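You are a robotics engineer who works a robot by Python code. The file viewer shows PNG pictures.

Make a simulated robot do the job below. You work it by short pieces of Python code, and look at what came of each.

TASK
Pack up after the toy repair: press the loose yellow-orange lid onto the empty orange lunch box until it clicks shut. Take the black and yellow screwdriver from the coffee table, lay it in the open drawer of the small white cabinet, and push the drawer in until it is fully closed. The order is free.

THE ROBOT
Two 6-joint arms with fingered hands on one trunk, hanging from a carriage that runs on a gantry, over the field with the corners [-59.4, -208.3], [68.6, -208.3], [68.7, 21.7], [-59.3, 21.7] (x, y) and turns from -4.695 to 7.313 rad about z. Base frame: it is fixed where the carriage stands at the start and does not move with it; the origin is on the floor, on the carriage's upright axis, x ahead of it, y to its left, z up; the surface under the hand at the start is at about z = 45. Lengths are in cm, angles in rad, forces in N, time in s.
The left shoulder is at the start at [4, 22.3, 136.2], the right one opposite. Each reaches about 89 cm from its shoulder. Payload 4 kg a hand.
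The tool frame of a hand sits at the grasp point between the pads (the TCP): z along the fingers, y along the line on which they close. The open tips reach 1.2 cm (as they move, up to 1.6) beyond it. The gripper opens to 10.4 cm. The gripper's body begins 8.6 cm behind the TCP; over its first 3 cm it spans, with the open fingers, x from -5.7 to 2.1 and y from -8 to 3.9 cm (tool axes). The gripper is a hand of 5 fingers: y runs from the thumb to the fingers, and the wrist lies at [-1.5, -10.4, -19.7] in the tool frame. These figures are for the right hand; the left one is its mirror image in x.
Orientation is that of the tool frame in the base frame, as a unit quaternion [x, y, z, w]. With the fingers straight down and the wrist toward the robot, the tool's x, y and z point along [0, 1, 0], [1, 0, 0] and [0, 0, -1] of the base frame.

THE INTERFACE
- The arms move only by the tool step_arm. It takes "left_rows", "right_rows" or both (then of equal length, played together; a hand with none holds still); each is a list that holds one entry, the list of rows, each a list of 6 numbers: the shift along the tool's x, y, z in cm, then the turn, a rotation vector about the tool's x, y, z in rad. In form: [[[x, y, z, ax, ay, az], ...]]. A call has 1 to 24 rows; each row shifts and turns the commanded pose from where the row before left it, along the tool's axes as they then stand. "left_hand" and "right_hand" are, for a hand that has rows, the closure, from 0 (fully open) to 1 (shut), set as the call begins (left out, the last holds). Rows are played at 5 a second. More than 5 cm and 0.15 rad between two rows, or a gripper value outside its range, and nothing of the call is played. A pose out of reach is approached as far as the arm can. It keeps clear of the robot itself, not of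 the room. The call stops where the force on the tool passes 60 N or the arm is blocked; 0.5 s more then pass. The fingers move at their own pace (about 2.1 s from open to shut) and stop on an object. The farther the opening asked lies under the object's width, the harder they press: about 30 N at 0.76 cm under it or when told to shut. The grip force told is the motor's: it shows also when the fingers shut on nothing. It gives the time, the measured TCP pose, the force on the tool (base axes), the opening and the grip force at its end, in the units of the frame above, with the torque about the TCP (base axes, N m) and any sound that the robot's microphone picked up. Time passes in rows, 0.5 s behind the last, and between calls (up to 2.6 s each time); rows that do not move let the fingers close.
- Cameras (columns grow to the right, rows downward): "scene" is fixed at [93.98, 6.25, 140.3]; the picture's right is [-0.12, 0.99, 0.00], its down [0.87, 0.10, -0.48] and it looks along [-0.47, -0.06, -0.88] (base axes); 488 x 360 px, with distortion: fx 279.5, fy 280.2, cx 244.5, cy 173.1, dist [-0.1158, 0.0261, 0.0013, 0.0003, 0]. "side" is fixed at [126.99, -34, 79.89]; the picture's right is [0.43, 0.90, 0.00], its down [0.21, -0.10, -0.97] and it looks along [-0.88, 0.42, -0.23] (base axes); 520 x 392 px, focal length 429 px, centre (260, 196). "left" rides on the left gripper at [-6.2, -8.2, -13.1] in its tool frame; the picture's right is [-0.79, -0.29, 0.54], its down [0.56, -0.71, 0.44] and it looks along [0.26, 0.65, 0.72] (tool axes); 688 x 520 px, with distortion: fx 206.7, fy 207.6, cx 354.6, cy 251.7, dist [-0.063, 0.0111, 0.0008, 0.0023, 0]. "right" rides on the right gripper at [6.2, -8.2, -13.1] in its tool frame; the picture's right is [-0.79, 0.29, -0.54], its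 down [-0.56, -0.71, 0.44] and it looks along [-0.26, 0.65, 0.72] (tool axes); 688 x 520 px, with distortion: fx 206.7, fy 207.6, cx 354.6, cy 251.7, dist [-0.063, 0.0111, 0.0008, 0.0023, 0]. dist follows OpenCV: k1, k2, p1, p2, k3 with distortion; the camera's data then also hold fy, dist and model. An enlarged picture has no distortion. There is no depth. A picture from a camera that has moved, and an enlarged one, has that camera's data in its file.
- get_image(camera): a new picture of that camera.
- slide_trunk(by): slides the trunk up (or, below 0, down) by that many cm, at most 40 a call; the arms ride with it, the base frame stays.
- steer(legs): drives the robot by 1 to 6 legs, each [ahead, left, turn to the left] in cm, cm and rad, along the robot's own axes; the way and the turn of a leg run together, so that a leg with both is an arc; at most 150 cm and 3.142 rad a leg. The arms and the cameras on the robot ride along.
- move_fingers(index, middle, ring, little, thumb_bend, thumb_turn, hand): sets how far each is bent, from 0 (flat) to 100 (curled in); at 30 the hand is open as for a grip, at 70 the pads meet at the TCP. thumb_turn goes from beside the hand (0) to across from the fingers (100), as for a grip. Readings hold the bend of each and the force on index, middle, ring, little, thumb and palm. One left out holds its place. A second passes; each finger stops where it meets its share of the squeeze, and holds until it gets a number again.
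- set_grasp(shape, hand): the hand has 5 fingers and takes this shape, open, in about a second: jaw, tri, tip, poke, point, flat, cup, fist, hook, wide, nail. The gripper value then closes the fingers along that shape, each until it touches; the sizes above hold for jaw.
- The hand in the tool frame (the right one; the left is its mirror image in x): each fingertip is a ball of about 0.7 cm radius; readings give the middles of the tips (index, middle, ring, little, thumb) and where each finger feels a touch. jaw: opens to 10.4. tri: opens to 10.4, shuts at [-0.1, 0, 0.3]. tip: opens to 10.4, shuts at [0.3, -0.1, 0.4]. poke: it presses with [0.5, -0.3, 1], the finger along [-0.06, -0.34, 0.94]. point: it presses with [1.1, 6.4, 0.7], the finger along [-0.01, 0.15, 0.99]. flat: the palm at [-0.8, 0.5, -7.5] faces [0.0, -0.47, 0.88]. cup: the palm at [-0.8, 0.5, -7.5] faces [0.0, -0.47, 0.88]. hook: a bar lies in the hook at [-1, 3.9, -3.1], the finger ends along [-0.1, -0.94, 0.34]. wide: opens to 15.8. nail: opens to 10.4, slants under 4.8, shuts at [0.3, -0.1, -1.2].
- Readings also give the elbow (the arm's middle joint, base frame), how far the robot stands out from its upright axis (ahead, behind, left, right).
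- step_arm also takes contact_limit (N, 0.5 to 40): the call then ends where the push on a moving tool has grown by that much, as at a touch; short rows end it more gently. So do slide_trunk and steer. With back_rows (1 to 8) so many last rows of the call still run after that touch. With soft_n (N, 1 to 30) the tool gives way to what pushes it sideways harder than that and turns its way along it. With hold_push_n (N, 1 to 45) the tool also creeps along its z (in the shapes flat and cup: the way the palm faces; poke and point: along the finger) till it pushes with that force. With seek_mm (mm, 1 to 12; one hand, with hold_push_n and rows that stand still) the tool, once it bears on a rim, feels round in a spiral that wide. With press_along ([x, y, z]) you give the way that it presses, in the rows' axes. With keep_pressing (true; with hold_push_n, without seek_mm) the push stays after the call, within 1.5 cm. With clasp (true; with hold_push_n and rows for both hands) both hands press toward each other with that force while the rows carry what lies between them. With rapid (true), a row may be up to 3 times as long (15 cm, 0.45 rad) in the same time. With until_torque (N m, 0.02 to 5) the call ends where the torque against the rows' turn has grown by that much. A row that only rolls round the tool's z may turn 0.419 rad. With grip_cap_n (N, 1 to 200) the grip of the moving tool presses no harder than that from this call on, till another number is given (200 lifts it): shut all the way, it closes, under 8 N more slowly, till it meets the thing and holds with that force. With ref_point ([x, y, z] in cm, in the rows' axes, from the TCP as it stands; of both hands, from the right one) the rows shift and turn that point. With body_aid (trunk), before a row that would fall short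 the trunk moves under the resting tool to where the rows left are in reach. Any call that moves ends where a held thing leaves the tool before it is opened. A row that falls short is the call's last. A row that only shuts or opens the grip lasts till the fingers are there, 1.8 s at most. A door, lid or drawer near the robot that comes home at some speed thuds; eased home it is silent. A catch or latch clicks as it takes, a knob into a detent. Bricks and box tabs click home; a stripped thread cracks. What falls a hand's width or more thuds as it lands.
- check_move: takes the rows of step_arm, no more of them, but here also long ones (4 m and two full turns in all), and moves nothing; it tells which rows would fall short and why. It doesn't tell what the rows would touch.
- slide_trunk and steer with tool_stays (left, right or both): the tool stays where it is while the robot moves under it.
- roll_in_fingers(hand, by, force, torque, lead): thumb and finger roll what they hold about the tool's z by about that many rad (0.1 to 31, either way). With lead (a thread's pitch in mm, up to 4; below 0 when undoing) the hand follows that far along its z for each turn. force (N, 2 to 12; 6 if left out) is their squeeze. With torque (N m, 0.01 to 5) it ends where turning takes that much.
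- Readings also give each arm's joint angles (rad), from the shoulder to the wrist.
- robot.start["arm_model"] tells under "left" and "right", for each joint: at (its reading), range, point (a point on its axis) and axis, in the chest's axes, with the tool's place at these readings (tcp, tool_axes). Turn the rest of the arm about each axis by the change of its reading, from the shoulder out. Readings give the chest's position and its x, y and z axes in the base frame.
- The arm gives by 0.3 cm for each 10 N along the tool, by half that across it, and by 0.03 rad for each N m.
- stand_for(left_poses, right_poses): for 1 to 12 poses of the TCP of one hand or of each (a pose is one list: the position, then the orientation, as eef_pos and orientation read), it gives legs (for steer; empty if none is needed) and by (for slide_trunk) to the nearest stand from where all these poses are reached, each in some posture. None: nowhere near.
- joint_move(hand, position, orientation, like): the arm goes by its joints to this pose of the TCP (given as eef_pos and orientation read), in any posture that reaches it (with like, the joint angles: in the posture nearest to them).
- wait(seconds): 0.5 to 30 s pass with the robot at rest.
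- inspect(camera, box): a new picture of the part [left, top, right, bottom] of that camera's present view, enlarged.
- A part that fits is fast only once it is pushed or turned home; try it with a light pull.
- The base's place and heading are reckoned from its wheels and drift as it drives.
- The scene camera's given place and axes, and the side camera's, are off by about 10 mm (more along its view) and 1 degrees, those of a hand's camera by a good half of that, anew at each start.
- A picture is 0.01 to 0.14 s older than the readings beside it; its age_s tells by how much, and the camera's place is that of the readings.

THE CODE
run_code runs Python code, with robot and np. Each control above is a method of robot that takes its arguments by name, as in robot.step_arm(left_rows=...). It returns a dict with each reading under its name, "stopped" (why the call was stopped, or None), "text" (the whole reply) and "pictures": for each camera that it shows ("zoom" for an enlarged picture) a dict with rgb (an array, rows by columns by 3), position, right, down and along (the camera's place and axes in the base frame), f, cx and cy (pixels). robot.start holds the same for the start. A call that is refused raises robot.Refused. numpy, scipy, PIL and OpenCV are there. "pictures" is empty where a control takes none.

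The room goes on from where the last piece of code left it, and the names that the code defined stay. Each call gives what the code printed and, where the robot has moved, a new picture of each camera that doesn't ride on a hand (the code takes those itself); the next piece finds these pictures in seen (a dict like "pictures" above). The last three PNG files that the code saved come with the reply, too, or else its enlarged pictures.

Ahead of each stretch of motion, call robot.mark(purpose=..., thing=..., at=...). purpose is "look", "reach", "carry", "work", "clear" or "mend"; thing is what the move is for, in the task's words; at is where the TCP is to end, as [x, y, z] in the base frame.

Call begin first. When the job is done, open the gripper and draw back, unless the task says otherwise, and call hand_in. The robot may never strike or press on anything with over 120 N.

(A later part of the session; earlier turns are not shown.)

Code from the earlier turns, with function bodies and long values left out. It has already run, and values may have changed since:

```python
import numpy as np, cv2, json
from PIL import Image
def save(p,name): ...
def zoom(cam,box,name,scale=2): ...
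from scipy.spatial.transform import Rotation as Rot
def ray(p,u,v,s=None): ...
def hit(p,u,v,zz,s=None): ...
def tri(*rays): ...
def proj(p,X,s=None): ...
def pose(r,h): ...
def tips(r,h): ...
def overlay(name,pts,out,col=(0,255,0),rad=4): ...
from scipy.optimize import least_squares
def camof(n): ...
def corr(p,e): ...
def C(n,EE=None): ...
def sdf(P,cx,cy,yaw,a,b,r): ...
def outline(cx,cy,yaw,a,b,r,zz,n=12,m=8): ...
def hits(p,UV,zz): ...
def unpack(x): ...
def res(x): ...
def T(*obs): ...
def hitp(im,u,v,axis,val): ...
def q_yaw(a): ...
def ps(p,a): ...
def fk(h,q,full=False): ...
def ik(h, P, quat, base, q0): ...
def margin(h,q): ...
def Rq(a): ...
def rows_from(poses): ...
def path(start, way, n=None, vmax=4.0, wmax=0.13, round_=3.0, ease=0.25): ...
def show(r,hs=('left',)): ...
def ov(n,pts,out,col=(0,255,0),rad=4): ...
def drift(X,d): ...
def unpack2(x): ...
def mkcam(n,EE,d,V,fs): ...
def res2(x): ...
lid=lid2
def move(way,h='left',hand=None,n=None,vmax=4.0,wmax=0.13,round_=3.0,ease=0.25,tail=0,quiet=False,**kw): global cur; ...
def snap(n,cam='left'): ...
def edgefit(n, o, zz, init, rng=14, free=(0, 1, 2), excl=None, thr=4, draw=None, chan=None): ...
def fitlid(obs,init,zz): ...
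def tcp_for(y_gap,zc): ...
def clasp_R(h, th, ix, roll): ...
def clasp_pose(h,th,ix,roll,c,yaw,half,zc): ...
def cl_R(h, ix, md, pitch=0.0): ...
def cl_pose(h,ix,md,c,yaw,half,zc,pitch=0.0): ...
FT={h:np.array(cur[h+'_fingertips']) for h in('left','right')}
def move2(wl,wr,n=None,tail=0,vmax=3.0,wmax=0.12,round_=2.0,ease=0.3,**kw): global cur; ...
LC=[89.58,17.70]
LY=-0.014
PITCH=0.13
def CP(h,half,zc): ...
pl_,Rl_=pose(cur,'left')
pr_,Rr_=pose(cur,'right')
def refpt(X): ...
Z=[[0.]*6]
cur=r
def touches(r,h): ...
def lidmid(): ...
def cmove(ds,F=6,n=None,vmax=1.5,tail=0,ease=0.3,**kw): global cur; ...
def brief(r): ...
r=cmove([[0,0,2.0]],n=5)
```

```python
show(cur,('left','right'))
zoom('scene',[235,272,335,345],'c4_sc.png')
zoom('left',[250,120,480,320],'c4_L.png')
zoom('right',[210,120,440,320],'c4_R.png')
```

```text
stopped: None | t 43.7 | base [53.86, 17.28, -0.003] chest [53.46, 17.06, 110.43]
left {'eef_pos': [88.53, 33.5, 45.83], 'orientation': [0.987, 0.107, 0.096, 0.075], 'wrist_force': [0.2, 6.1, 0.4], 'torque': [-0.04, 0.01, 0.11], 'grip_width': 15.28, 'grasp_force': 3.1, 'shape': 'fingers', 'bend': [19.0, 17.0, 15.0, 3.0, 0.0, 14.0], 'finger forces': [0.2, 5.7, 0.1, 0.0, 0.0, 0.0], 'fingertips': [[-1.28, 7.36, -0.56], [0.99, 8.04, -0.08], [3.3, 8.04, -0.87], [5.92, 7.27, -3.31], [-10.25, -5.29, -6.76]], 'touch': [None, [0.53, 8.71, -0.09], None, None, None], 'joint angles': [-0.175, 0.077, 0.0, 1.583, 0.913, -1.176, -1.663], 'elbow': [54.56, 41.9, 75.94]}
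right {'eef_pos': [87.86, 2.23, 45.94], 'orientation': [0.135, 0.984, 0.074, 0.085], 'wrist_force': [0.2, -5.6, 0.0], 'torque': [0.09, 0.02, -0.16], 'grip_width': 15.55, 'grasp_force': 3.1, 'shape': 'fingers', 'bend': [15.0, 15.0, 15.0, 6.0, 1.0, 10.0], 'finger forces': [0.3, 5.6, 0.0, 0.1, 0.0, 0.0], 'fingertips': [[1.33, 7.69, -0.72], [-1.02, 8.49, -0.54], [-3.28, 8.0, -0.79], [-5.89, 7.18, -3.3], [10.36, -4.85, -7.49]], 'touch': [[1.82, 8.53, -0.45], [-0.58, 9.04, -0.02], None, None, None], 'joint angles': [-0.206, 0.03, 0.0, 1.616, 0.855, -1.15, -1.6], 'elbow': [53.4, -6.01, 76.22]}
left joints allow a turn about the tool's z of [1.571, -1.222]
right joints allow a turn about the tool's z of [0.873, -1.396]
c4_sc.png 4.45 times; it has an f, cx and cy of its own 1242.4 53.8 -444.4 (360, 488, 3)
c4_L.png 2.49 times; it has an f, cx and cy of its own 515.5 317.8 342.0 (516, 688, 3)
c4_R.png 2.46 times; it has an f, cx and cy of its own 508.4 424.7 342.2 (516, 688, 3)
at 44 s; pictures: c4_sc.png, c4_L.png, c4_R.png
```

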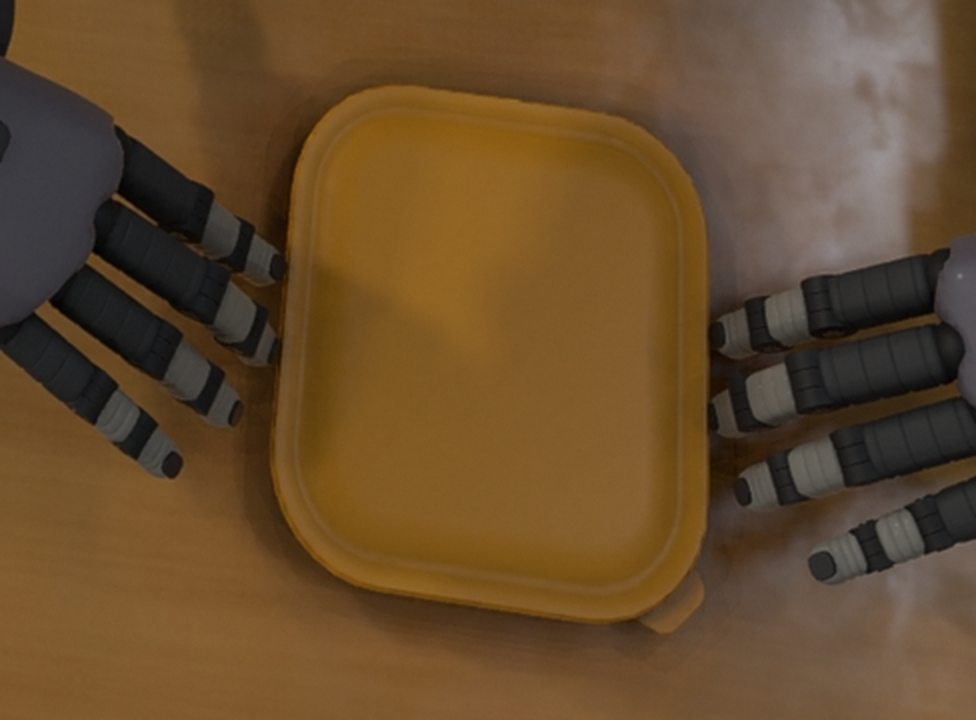

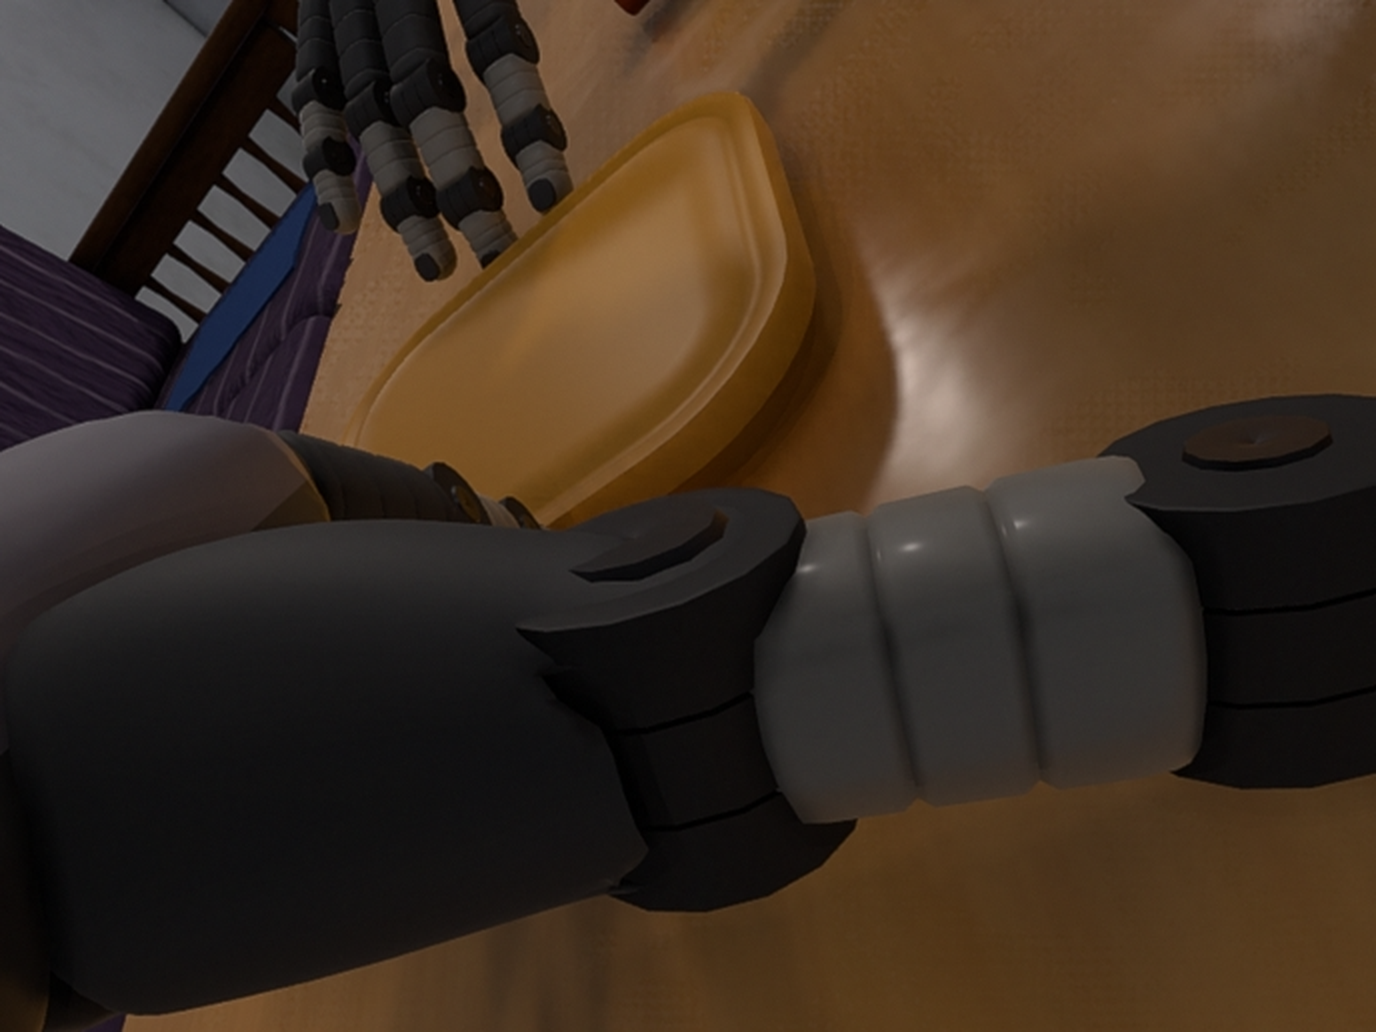

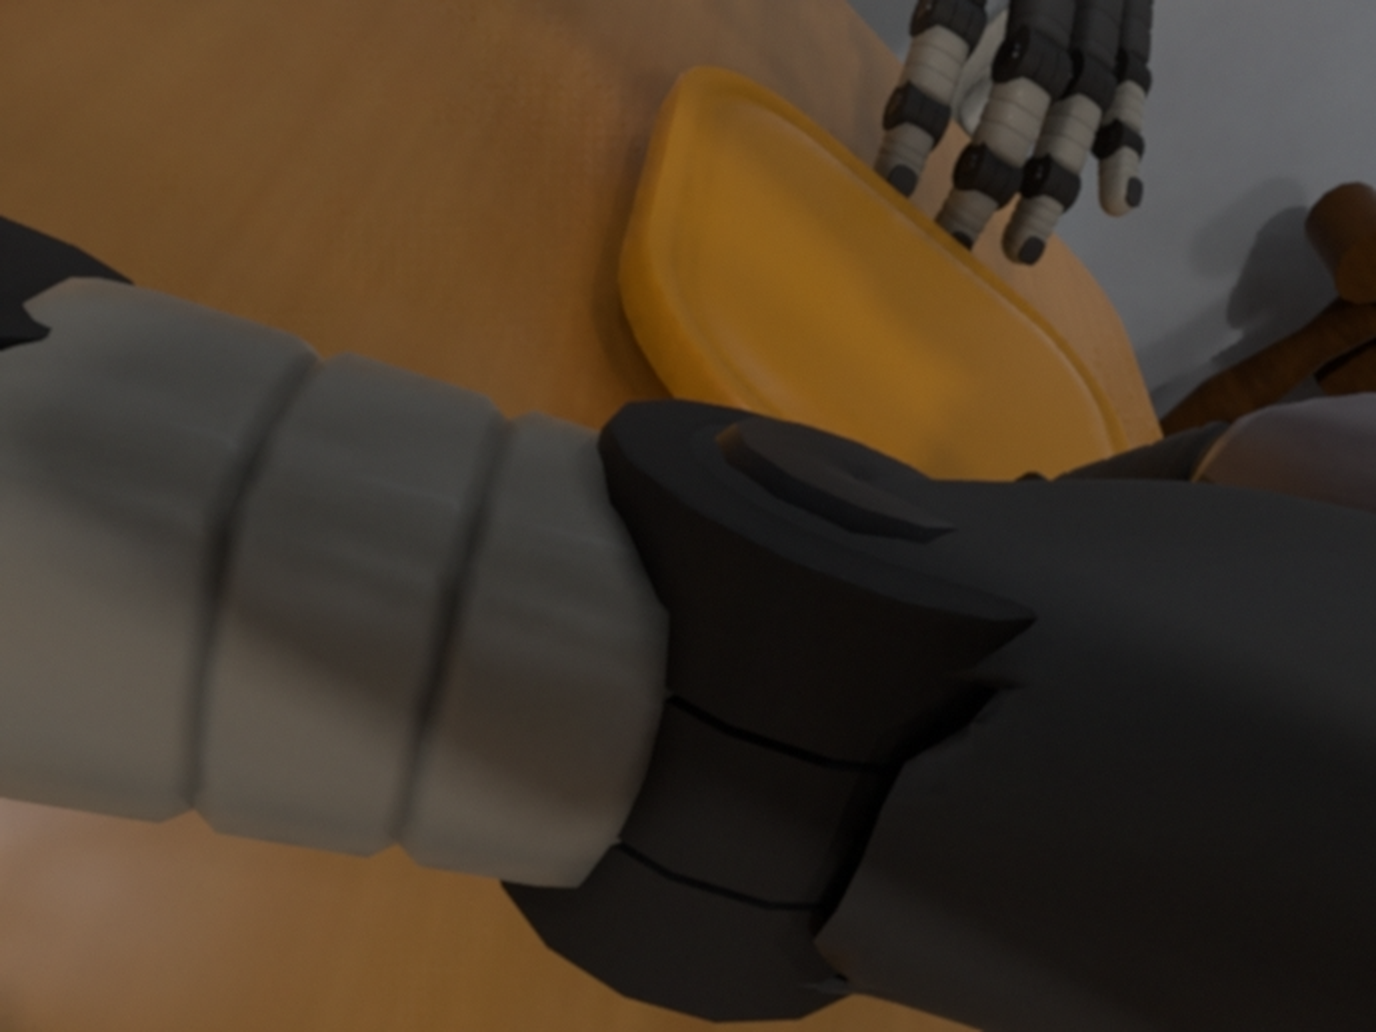

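```python
LIDS=lid[3:6]
def lidR(x): return Rot.from_euler('xyz',x[3:6])
def lid_pts(x,dz=0.0,n=12,m=8): return x[:3]+lidR(x).apply(outline(0,0,0,*LIDS,dz,n,m))
def fit6(obs,x0,prior=None,dr=None):
    def f(x):
        R=lidR(x); out=[]
        for (n,dz),UV in obs.items():
            p=dict(C(n))
            if dr is not None and camof(n) in('left','right'): p['position']=p['position']+dr
            p['position']=R.inv().apply(p['position']-x[:3])
            for k in('right','down','along'): p[k]=R.inv().apply(p[k])
            H=hits(p,UV,dz); d=sdf(H,0,0,0,*LIDS)
            # weight by how steeply the ray meets the plane
            v=H-p['position']; w=np.abs(v[:,2])/np.linalg.norm(v,axis=1)
            out+=list(d*np.sqrt(w)/(0.04 if camof(n) in('scene','side') else 0.12))
        return np.array(out)
    s=least_squares(f,x0,loss='soft_l1'); cov=np.linalg.inv(s.jac.T@s.jac)
    return s.x,np.sqrt(np.diag(cov)),np.sqrt(np.mean(s.fun**2))
obs={('c4_sc.png',0):[(400,85),(500,97),(610,115),(680,165),(707,240),(708,400),(707,500),(685,575),(600,620),(480,607),(370,588),(300,545),(273,470),(283,300),(293,190),(330,115)],
('c4_sd.png',0):[(450,250),(520,230),(600,220),(720,236),(860,276),(1000,318),(650,556),(750,590),(900,610),(1020,592)],
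('c4_sd.png',-0.95):[(680,620),(800,653),(920,666),(1020,652)]}
x,sg,e=fit6(obs,np.array([89.6,17.9,47.7,0,-0.2,0])); print(x,sg,e); print(lid_pts(x,-0.95)[:,2].min())
```

```text
[89.58  17.972 47.773 -0.024 -0.113 -0.003] [0.03  0.025 0.026 0.006 0.004 0.006] 1.9431213030218093
45.87272596764946
at 44 s; pictures: none, as the robot has not moved
```

```python
def cgo(targets,F=6,n=5,tail=0,ease=0.3,**kw):
    # targets: {hand:[(P,R),...]} TCP poses; rows are given for the lid's middle
    global cur
    M=lidmid(); a={}
    for h in('left','right'):
        p,R=pose(cur,h); o=R.inv().apply(M-p)
        pp=path((p,R),targets[h],n=n,ease=ease,round_=1.0,vmax=1.5)
        a[h+'_rows']=[rows_from([(P+Q.apply(o),Q) for P,Q in pp])+Z*tail]
    r=robot.step_arm(**a,clasp=True,hold_push_n=F,ref_point=refpt(M),**kw); cur=r; brief(r); return r
def rigid(rv,d,c):
    out={}; Q=Rot.from_rotvec(rv)
    for h in('left','right'):
        p,R=pose(cur,h); out[h]=(np.array(c)+Q.apply(p-c)+d,Q*R)
    return out
tg=rigid([0.02,0.11,0],np.array([0,0,0.8]),np.array([90.7,17.95,47.5]))
print(robot.check_move(**{h+'_rows':[rows_from([pose(cur,h),tg[h]])] for h in tg})['text'])
robot.mark(purpose='mend',thing='yellow-orange lid',at=[float(v) for v in tg['left'][0]])
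r=cgo({h:[tg[h]] for h in tg},n=5,tail=1)
print(cur['left_fingertips'][:2],cur['right_fingertips'][:2])
zoom('scene',[235,272,335,345],'c5_sc.png')
zoom('side',[400,270,520,375],'c5_sd.png')
```

```text
every row is in reach
left fingertips at the last pose, as now bent (base frame): [[88.5, 25.8, 48.7], [90.9, 25.6, 48.6], [93.0, 26.3, 49.4], [95.2, 27.9, 51.8], [76.6, 37.0, 52.6]]
right fingertips at the last pose, as now bent (base frame): [[88.3, 9.9, 48.6], [90.7, 9.9, 48.2], [92.8, 9.0, 49.0], [94.8, 7.2, 51.5], [75.6, -0.4, 52.9]]
stopped None t 45.9 base [53.86, 17.28, -0.003] chest z 110.43
  left [88.31, 33.4, 47.3] F [-0.3, 4.4, 0.3] None fing [1.1, 4.4, 0.0, 0.1, 0.0, 0.0] touch [[88.38, 25.1, 48.37], [90.63, 25.04, 48.52]] tips [[88.52, 26.04, 48.68], [90.92, 25.9, 48.52]]
  right [87.53, 2.18, 46.73] F [0.5, -5.2, 0.0] None fing [0.8, 5.1, 0.0, 0.1, 0.0, 0.0] touch [[88.25, 10.55, 48.51], [90.48, 10.67, 48.06]] tips [[88.29, 9.97, 48.74], [90.68, 9.83, 48.48]]
[[-1.28, 7.36, -0.56], [1.02, 7.97, -0.16]] [[1.35, 7.93, -0.82], [-0.98, 8.39, -0.38]]
c5_sc.png 4.45 times; it has an f, cx and cy of its own 1242.4 53.8 -444.4 (360, 488, 3)
c5_sd.png 3.73 times; it has an f, cx and cy of its own 1600.8 -450.7 -276.3 (392, 520, 3)
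at 46 s; pictures: scene, side, c5_sc.png, c5_sd.png
```

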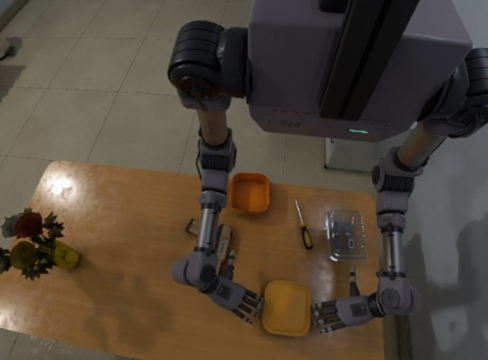

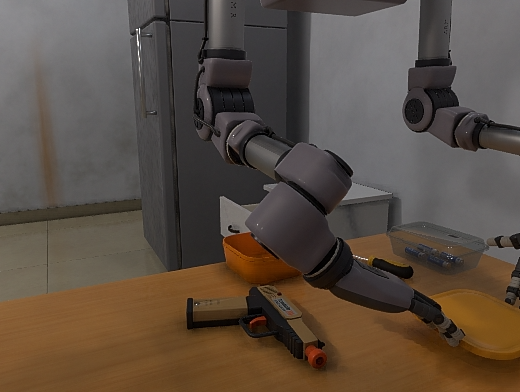

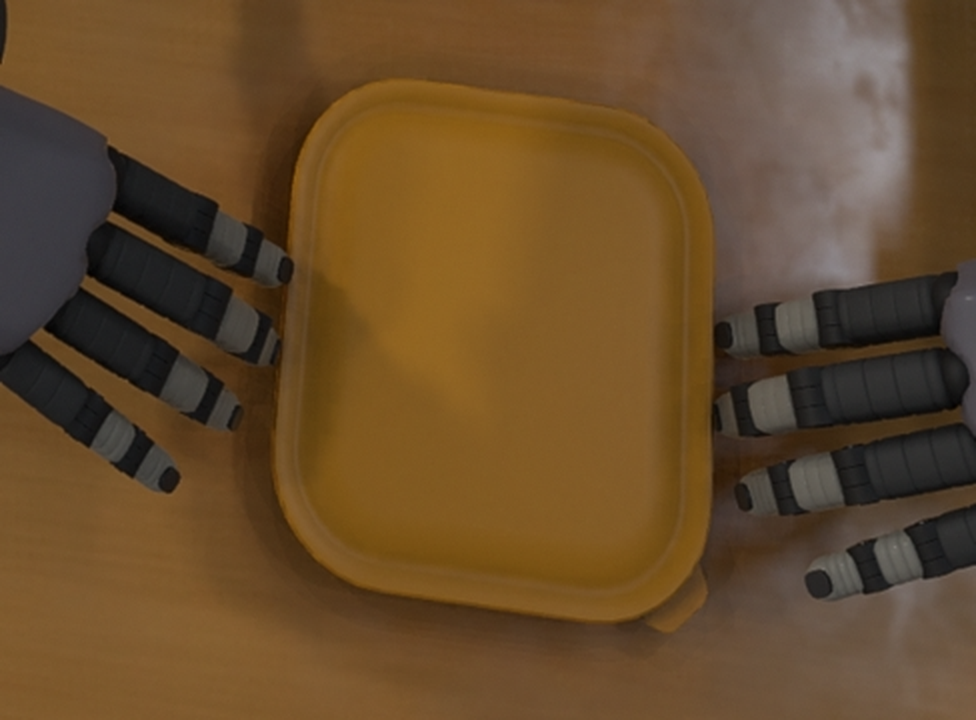

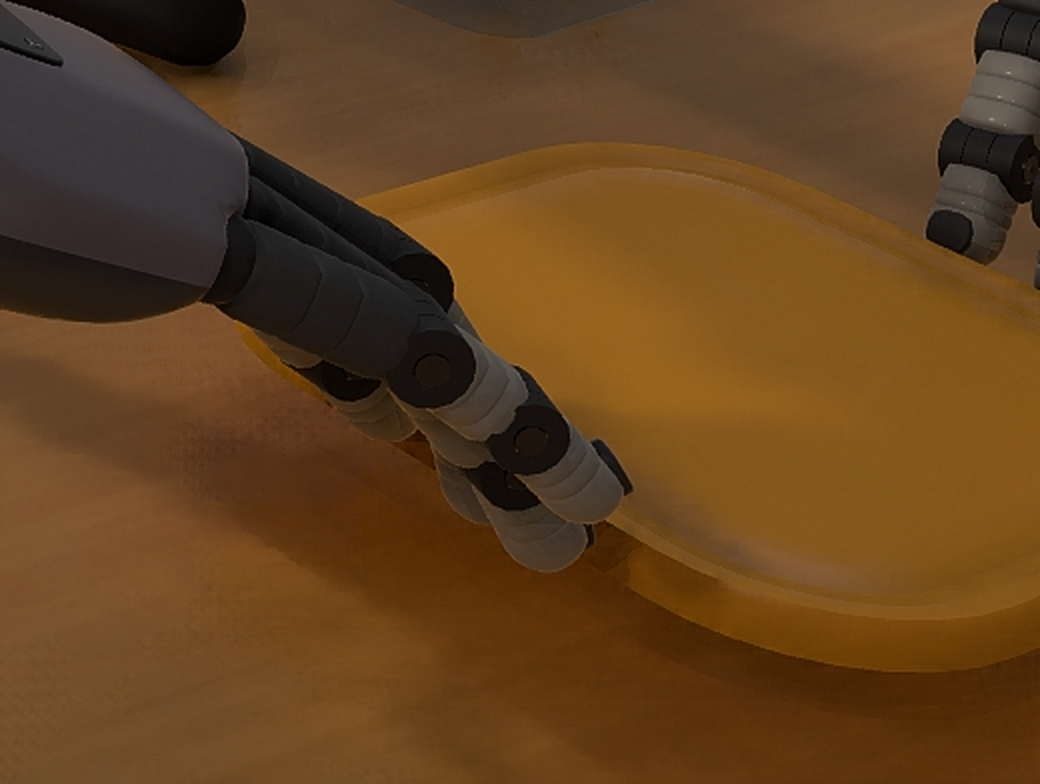

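```python
obs={('c5_sc.png',0):[(400,79),(510,92),(620,109),(685,157),(713,240),(713,400),(710,500),(688,572),(600,620),(480,606),(370,588),(300,543),(275,470),(288,300),(296,185),(335,105)],
('c5_sd.png',0):[(400,188),(500,160),(600,142),(700,152),(860,211),(1020,281),(650,541),(750,591),(900,619),(1020,601)],
('c5_sd.png',-0.95):[(680,617),(800,658),(920,672),(1020,658)]}
x5,sg,e=fit6(obs,np.array([89.6,17.9,48.7,0,0,0])); print(x5,sg,e); print(lid_pts(x5,-0.95)[:,2].min())
def draw6(n,x,dr=None):
    im=np.array(Image.open(n).convert('RGB')); p=dict(C(n))
    if dr is not None: p['position']=p['position']+dr
    for dz,col in((0,(0,255,0)),(-0.95,(0,200,255))):
        for u,v in proj(p,lid_pts(x,dz)): cv2.circle(im,(int(round(u)),int(round(v))),1,col,-1)
    Image.fromarray(im).save('d_'+n)
draw6('c5_sc.png',x5);draw6('c5_sd.png',x5)
zoom('right',[260,130,400,240],'c5_R.png')
```

```text
[89.56  17.976 48.594  0.008  0.    -0.002] [0.022 0.021 0.017 0.004 0.004 0.005] 1.1571625914316868
47.587933547084155
c5_R.png 4.52 times; it has an f, cx and cy of its own 934.0 461.8 568.8 (516, 688, 3)
at 46 s; pictures: d_c5_sc.png, d_c5_sd.png, c5_R.png
```

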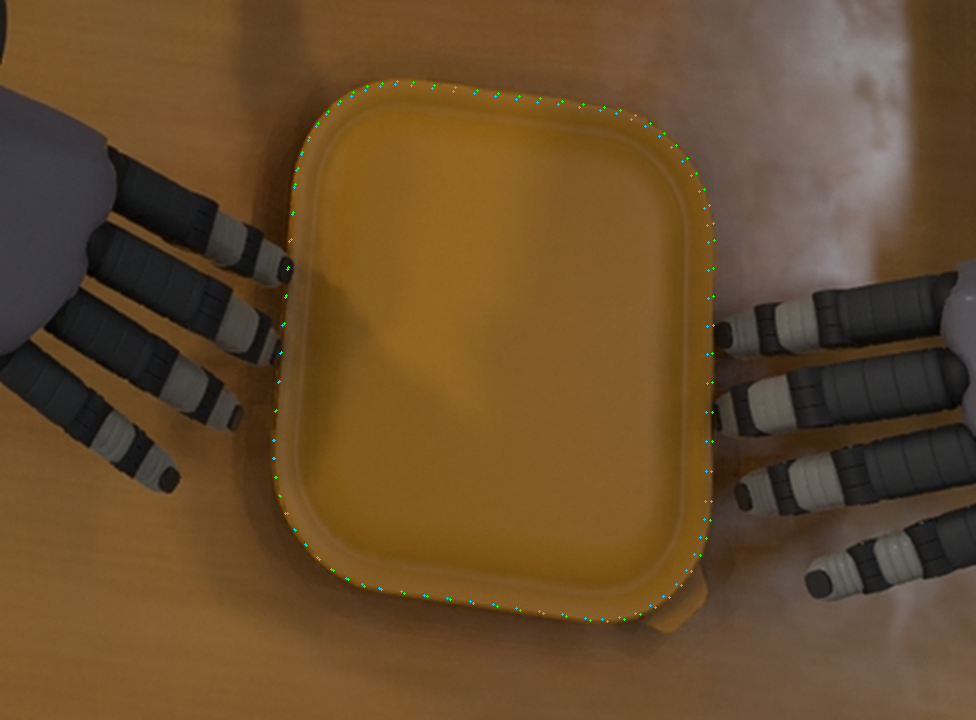

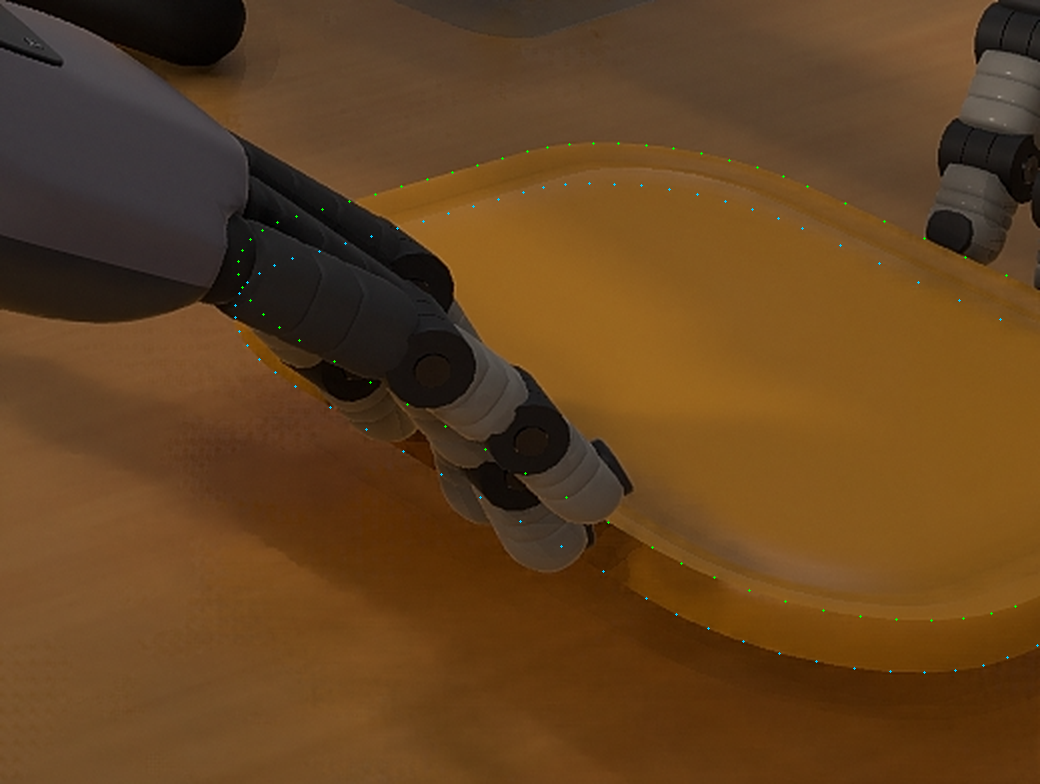

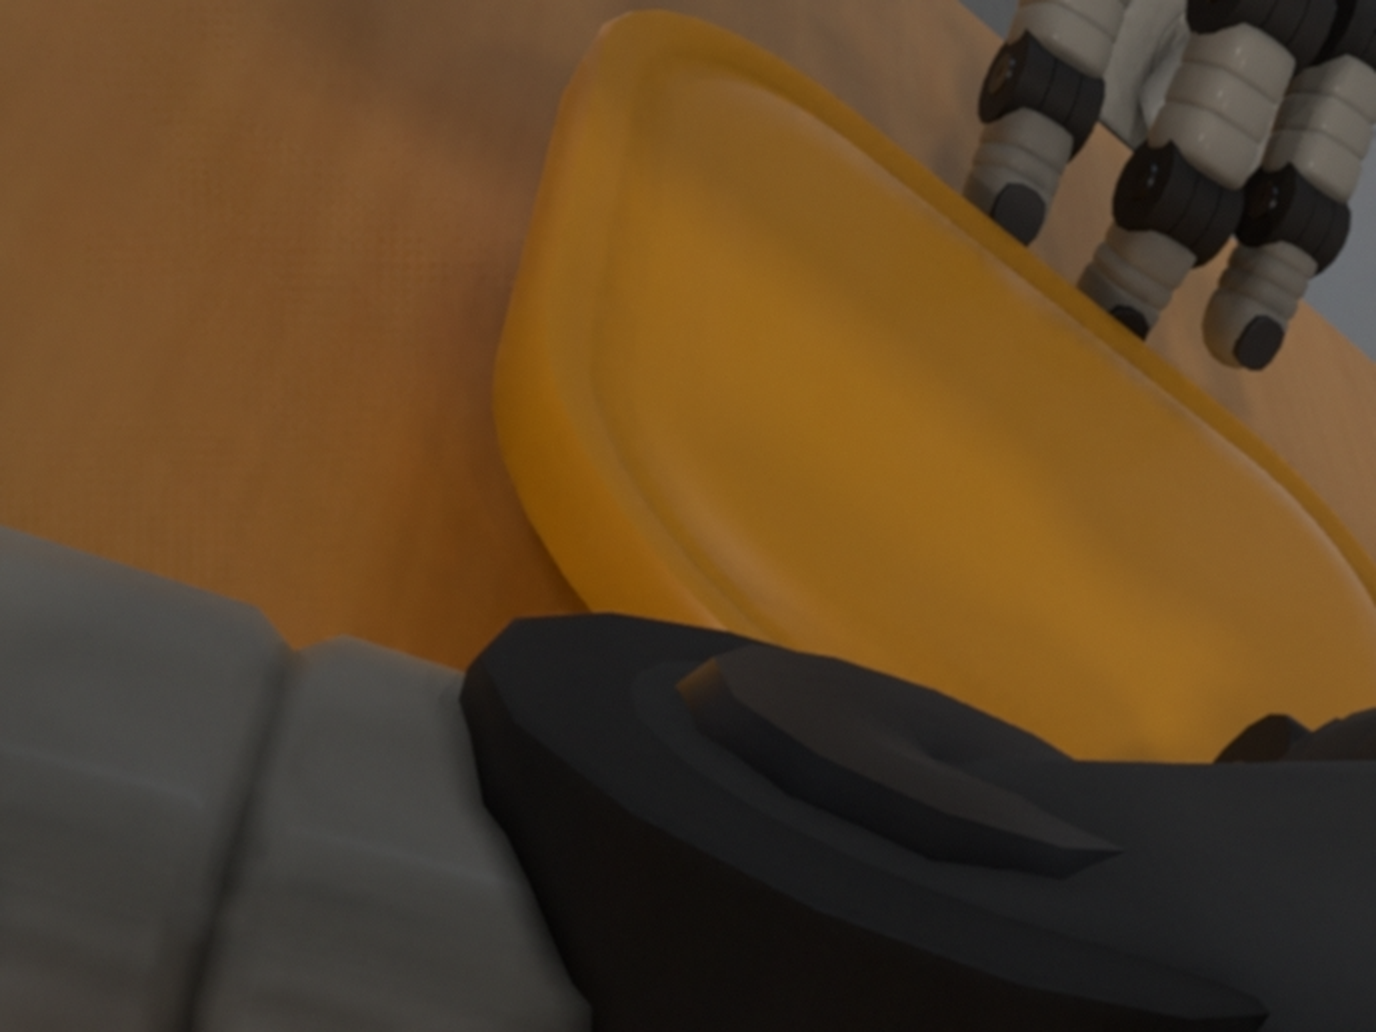

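```python
robot.mark(purpose='carry',thing='yellow-orange lid',at=[51.0,17.6,52.4])
r=cmove([[0,0,5.1]],n=6)
ok=r['stopped'] is None and sum(r['left_finger forces'][:2])>3.5 and sum(r['right_finger forces'][:2])>3.5
ta=[t for t in touches(r,'left')+touches(r,'right') if t is not None]
print(ok,len(ta))
zoom('side',[400,230,520,340],'c6_sd.png')
zoom('scene',[235,272,345,350],'c6_sc.png')
```

```text
stopped None t 47.6 base [53.86, 17.28, -0.003] chest z 110.43
  left [88.34, 33.34, 52.37] F [0.3, 3.6, -0.3] None fing [1.0, 2.6, 0.0, 0.1, 0.0, 0.0] touch [[88.26, 24.97, 53.46], [90.73, 25.03, 53.42]] tips [[88.58, 25.83, 53.76], [91.02, 25.74, 53.68]]
  right [87.59, 2.41, 51.83] F [-1.1, -4.6, 0.0] None fing [0.0, 3.6, 0.1, 0.1, 0.0, 0.1] touch [None, [90.53, 10.45, 53.06]] tips [[88.33, 9.89, 53.62], [90.65, 9.83, 53.36]]
True 3
c6_sd.png 3.56 times; it has an f, cx and cy of its own 1528.1 -406.5 -121.2 (392, 520, 3)
c6_sc.png 4.13 times; it has an f, cx and cy of its own 1153.7 44.4 -412.6 (360, 488, 3)
at 48 s; pictures: scene, side, c6_sd.png, c6_sc.png
```

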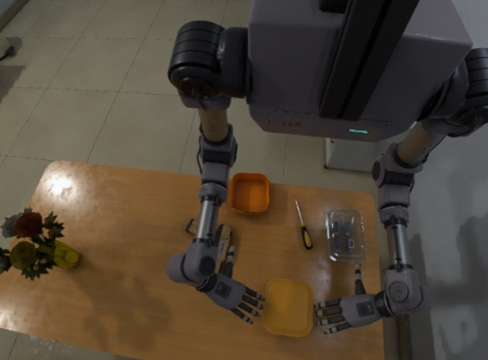

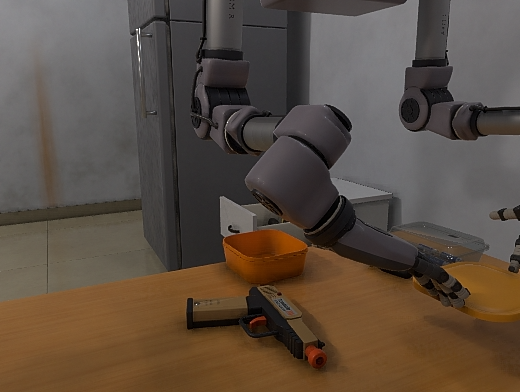

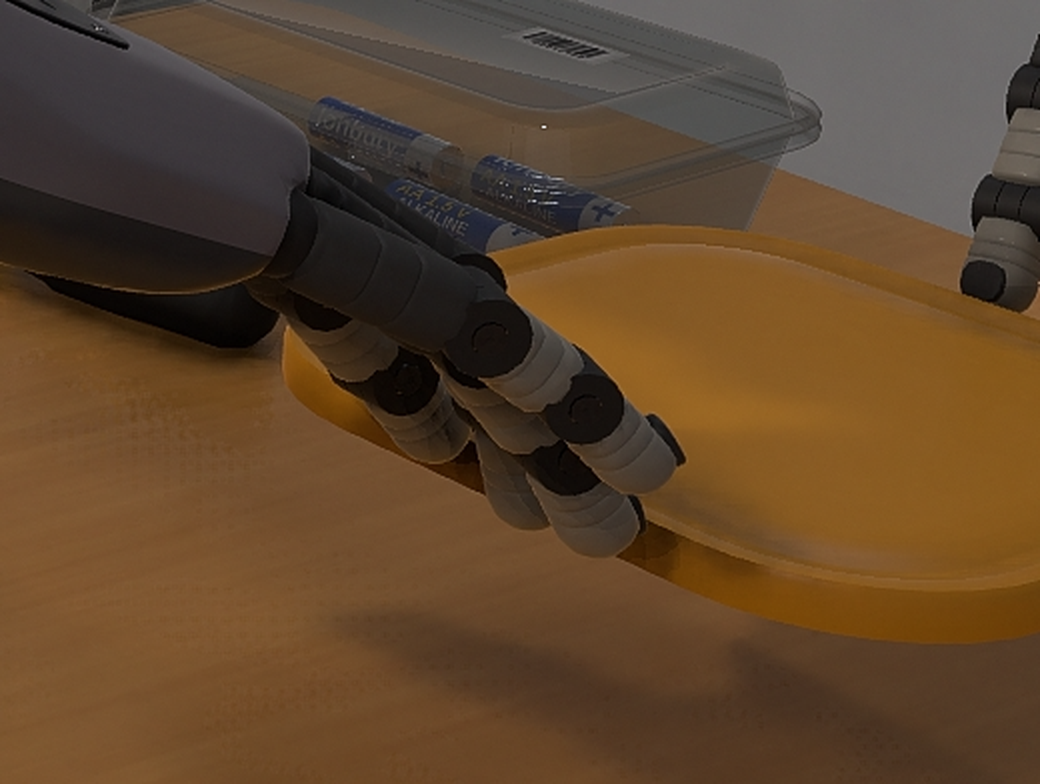

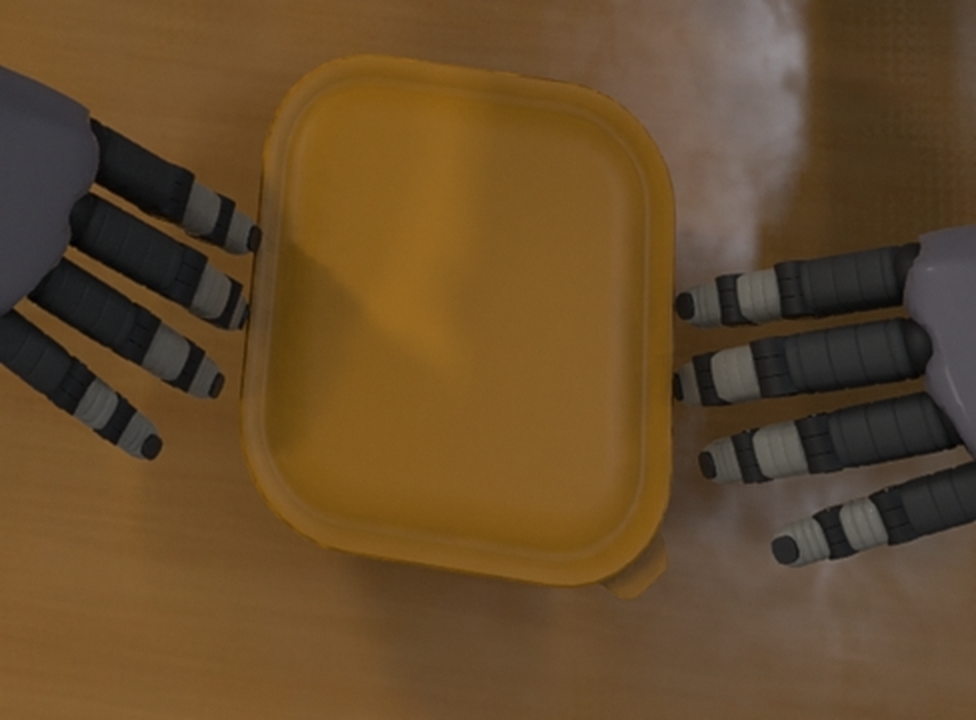

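```python
print(cur['left_fingertips'][:2],cur['right_fingertips'][:2],cur['left_bend'],cur['right_bend'])
obs={('c6_sc.png',0):[(370,54),(480,68),(590,88),(650,133),(675,210),(673,300),(671,460),(650,535),(570,585),(460,569),(350,551),(275,512),(243,430),(257,290),(266,160),(300,85)],
('c6_sd.png',0):[(520,247),(580,232),(660,225),(760,238),(880,271),(1020,312),(680,531),(780,570),(920,590),(1020,583)],
('c6_sd.png',-0.95):[(310,410),(400,454),(680,588),(800,625),(940,644),(1020,637)]}
x6,sg,e=fit6(obs,np.array([89.6,17.9,53.7,0,0,0])); print(x6,sg,e); print(lid_pts(x6,-0.95)[:,2].min())
```

```text
[[-1.3, 7.51, -0.53], [1.05, 8.09, -0.2]] [[1.29, 7.59, -0.65], [-0.94, 8.11, -0.2]] [18.0, 17.0, 15.0, 2.0, 0.0, 14.0] [17.0, 17.0, 15.0, 6.0, 1.0, 10.0]
[89.502 17.759 53.616  0.003 -0.04  -0.018] [0.018 0.02  0.015 0.003 0.003 0.004] 1.4975524793392867
52.34878771059457
at 48 s; pictures: none, as the robot has not moved
```

```python
robot.mark(purpose='carry',thing='yellow-orange lid',at=[50.7,17.8,52.4])
r=robot.steer(legs=[[-36.97,-16.84,0.073]]); cur=r; brief(r)
print(cur['left_fingertips'][:2],cur['right_fingertips'][:2])
zoom('scene',[205,155,295,222],'c7_sc.png')
zoom('side',[205,205,325,295],'c7_sd.png')
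```

```text
stopped None t 59.4 base [17.4, -1.72, 0.078] chest z 110.33
  left [51.37, 17.15, 52.36] F [-0.4, 2.7, -0.8] None fing [0.0, 2.2, 0.0, 0.0, 0.0, 0.0] touch [None, [54.34, 9.22, 53.42]] tips [[52.22, 9.33, 54.08], [54.5, 9.9, 53.57]]
  right [52.8, -13.57, 51.88] F [-0.3, -2.0, -0.7] None fing [0.0, 2.2, 0.0, 0.0, 0.0, 0.1] touch [None, [55.19, -5.16, 52.81]] tips [[53.03, -5.75, 53.84], [55.41, -5.99, 53.27]]
heard thud
>> heard: thud
[[-1.31, 7.9, -0.82], [0.99, 7.93, -0.13]] [[1.32, 7.92, -0.74], [-1.03, 8.07, -0.03]]
c7_sc.png 5.34 times; it has an f, cx and cy of its own 1493.0 214.2 97.1 (360, 488, 3)
c7_sd.png 4.33 times; it has an f, cx and cy of its own 1858.1 238.3 -38.0 (392, 520, 3)
at 60 s; pictures: scene, side, c7_sc.png, c7_sd.png
```

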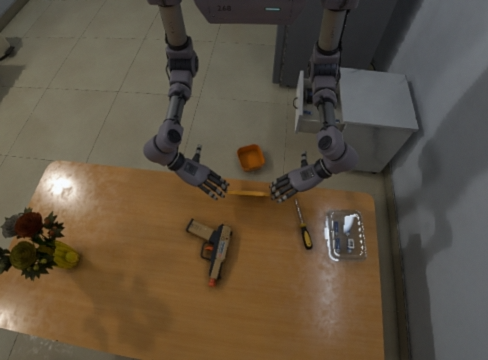

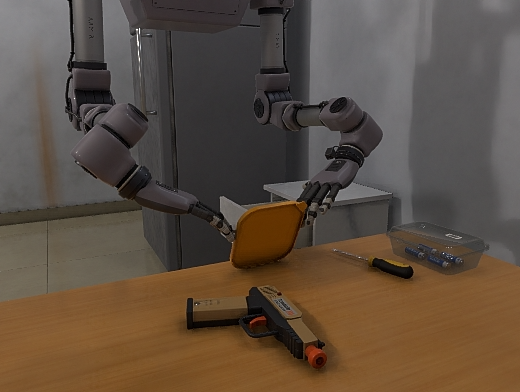

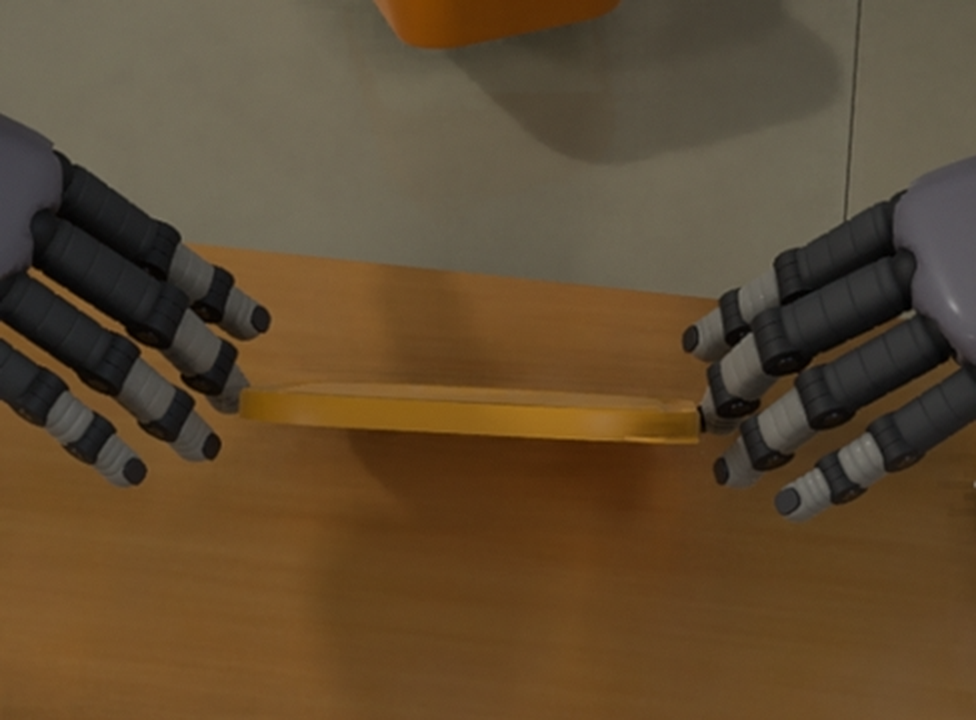

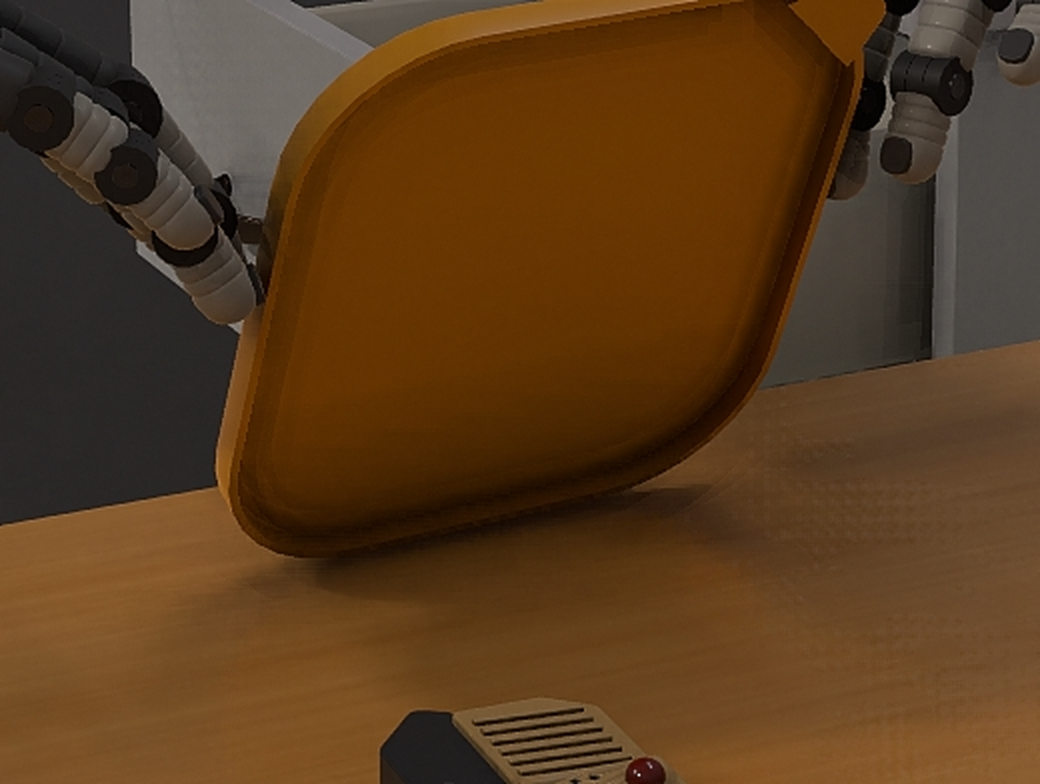

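```python
obs={('c7_sd.png',-0.95):[(330,115),(420,55),(540,28),(700,2),(840,130),(800,265),(760,380),(690,455),(600,497),(450,529),(300,557),(245,533),(230,480),(258,330),(290,180)],
('c7_sd.png',0):[(217,460),(238,345),(290,135),(360,60),(450,16)]}
x7,sg,e=fit6(obs,np.array([53.5,2,52.5,0,-1.1,0.07])); print(x7,sg,e)
Pb=lid_pts(x7,-0.95); print('low',Pb[Pb[:,2].argmin()],'high',Pb[Pb[:,2].argmax()])
draw6('c7_sd.png',x7); draw6('c7_sc.png',x7)
zoom('scene',[225,135,275,180],'fl1_sc.png')
print(hitp('fl1_sc',488,400,2,5))
```

```text
[53.446  2.334 52.44   0.059 -1.132 -0.016] [0.298 0.145 0.116 0.016 0.005 0.017] 1.7793645546297052
low [51.157 -0.896 44.982] high [57.452  5.649 59.092]
fl1_sc.png 7.98 times; it has an f, cx and cy of its own 2230.1 199.9 304.6 (360, 488, 3)
[12.953 -1.893  5.   ]
at 61 s; pictures: d_c7_sd.png, d_c7_sc.png, fl1_sc.png
```

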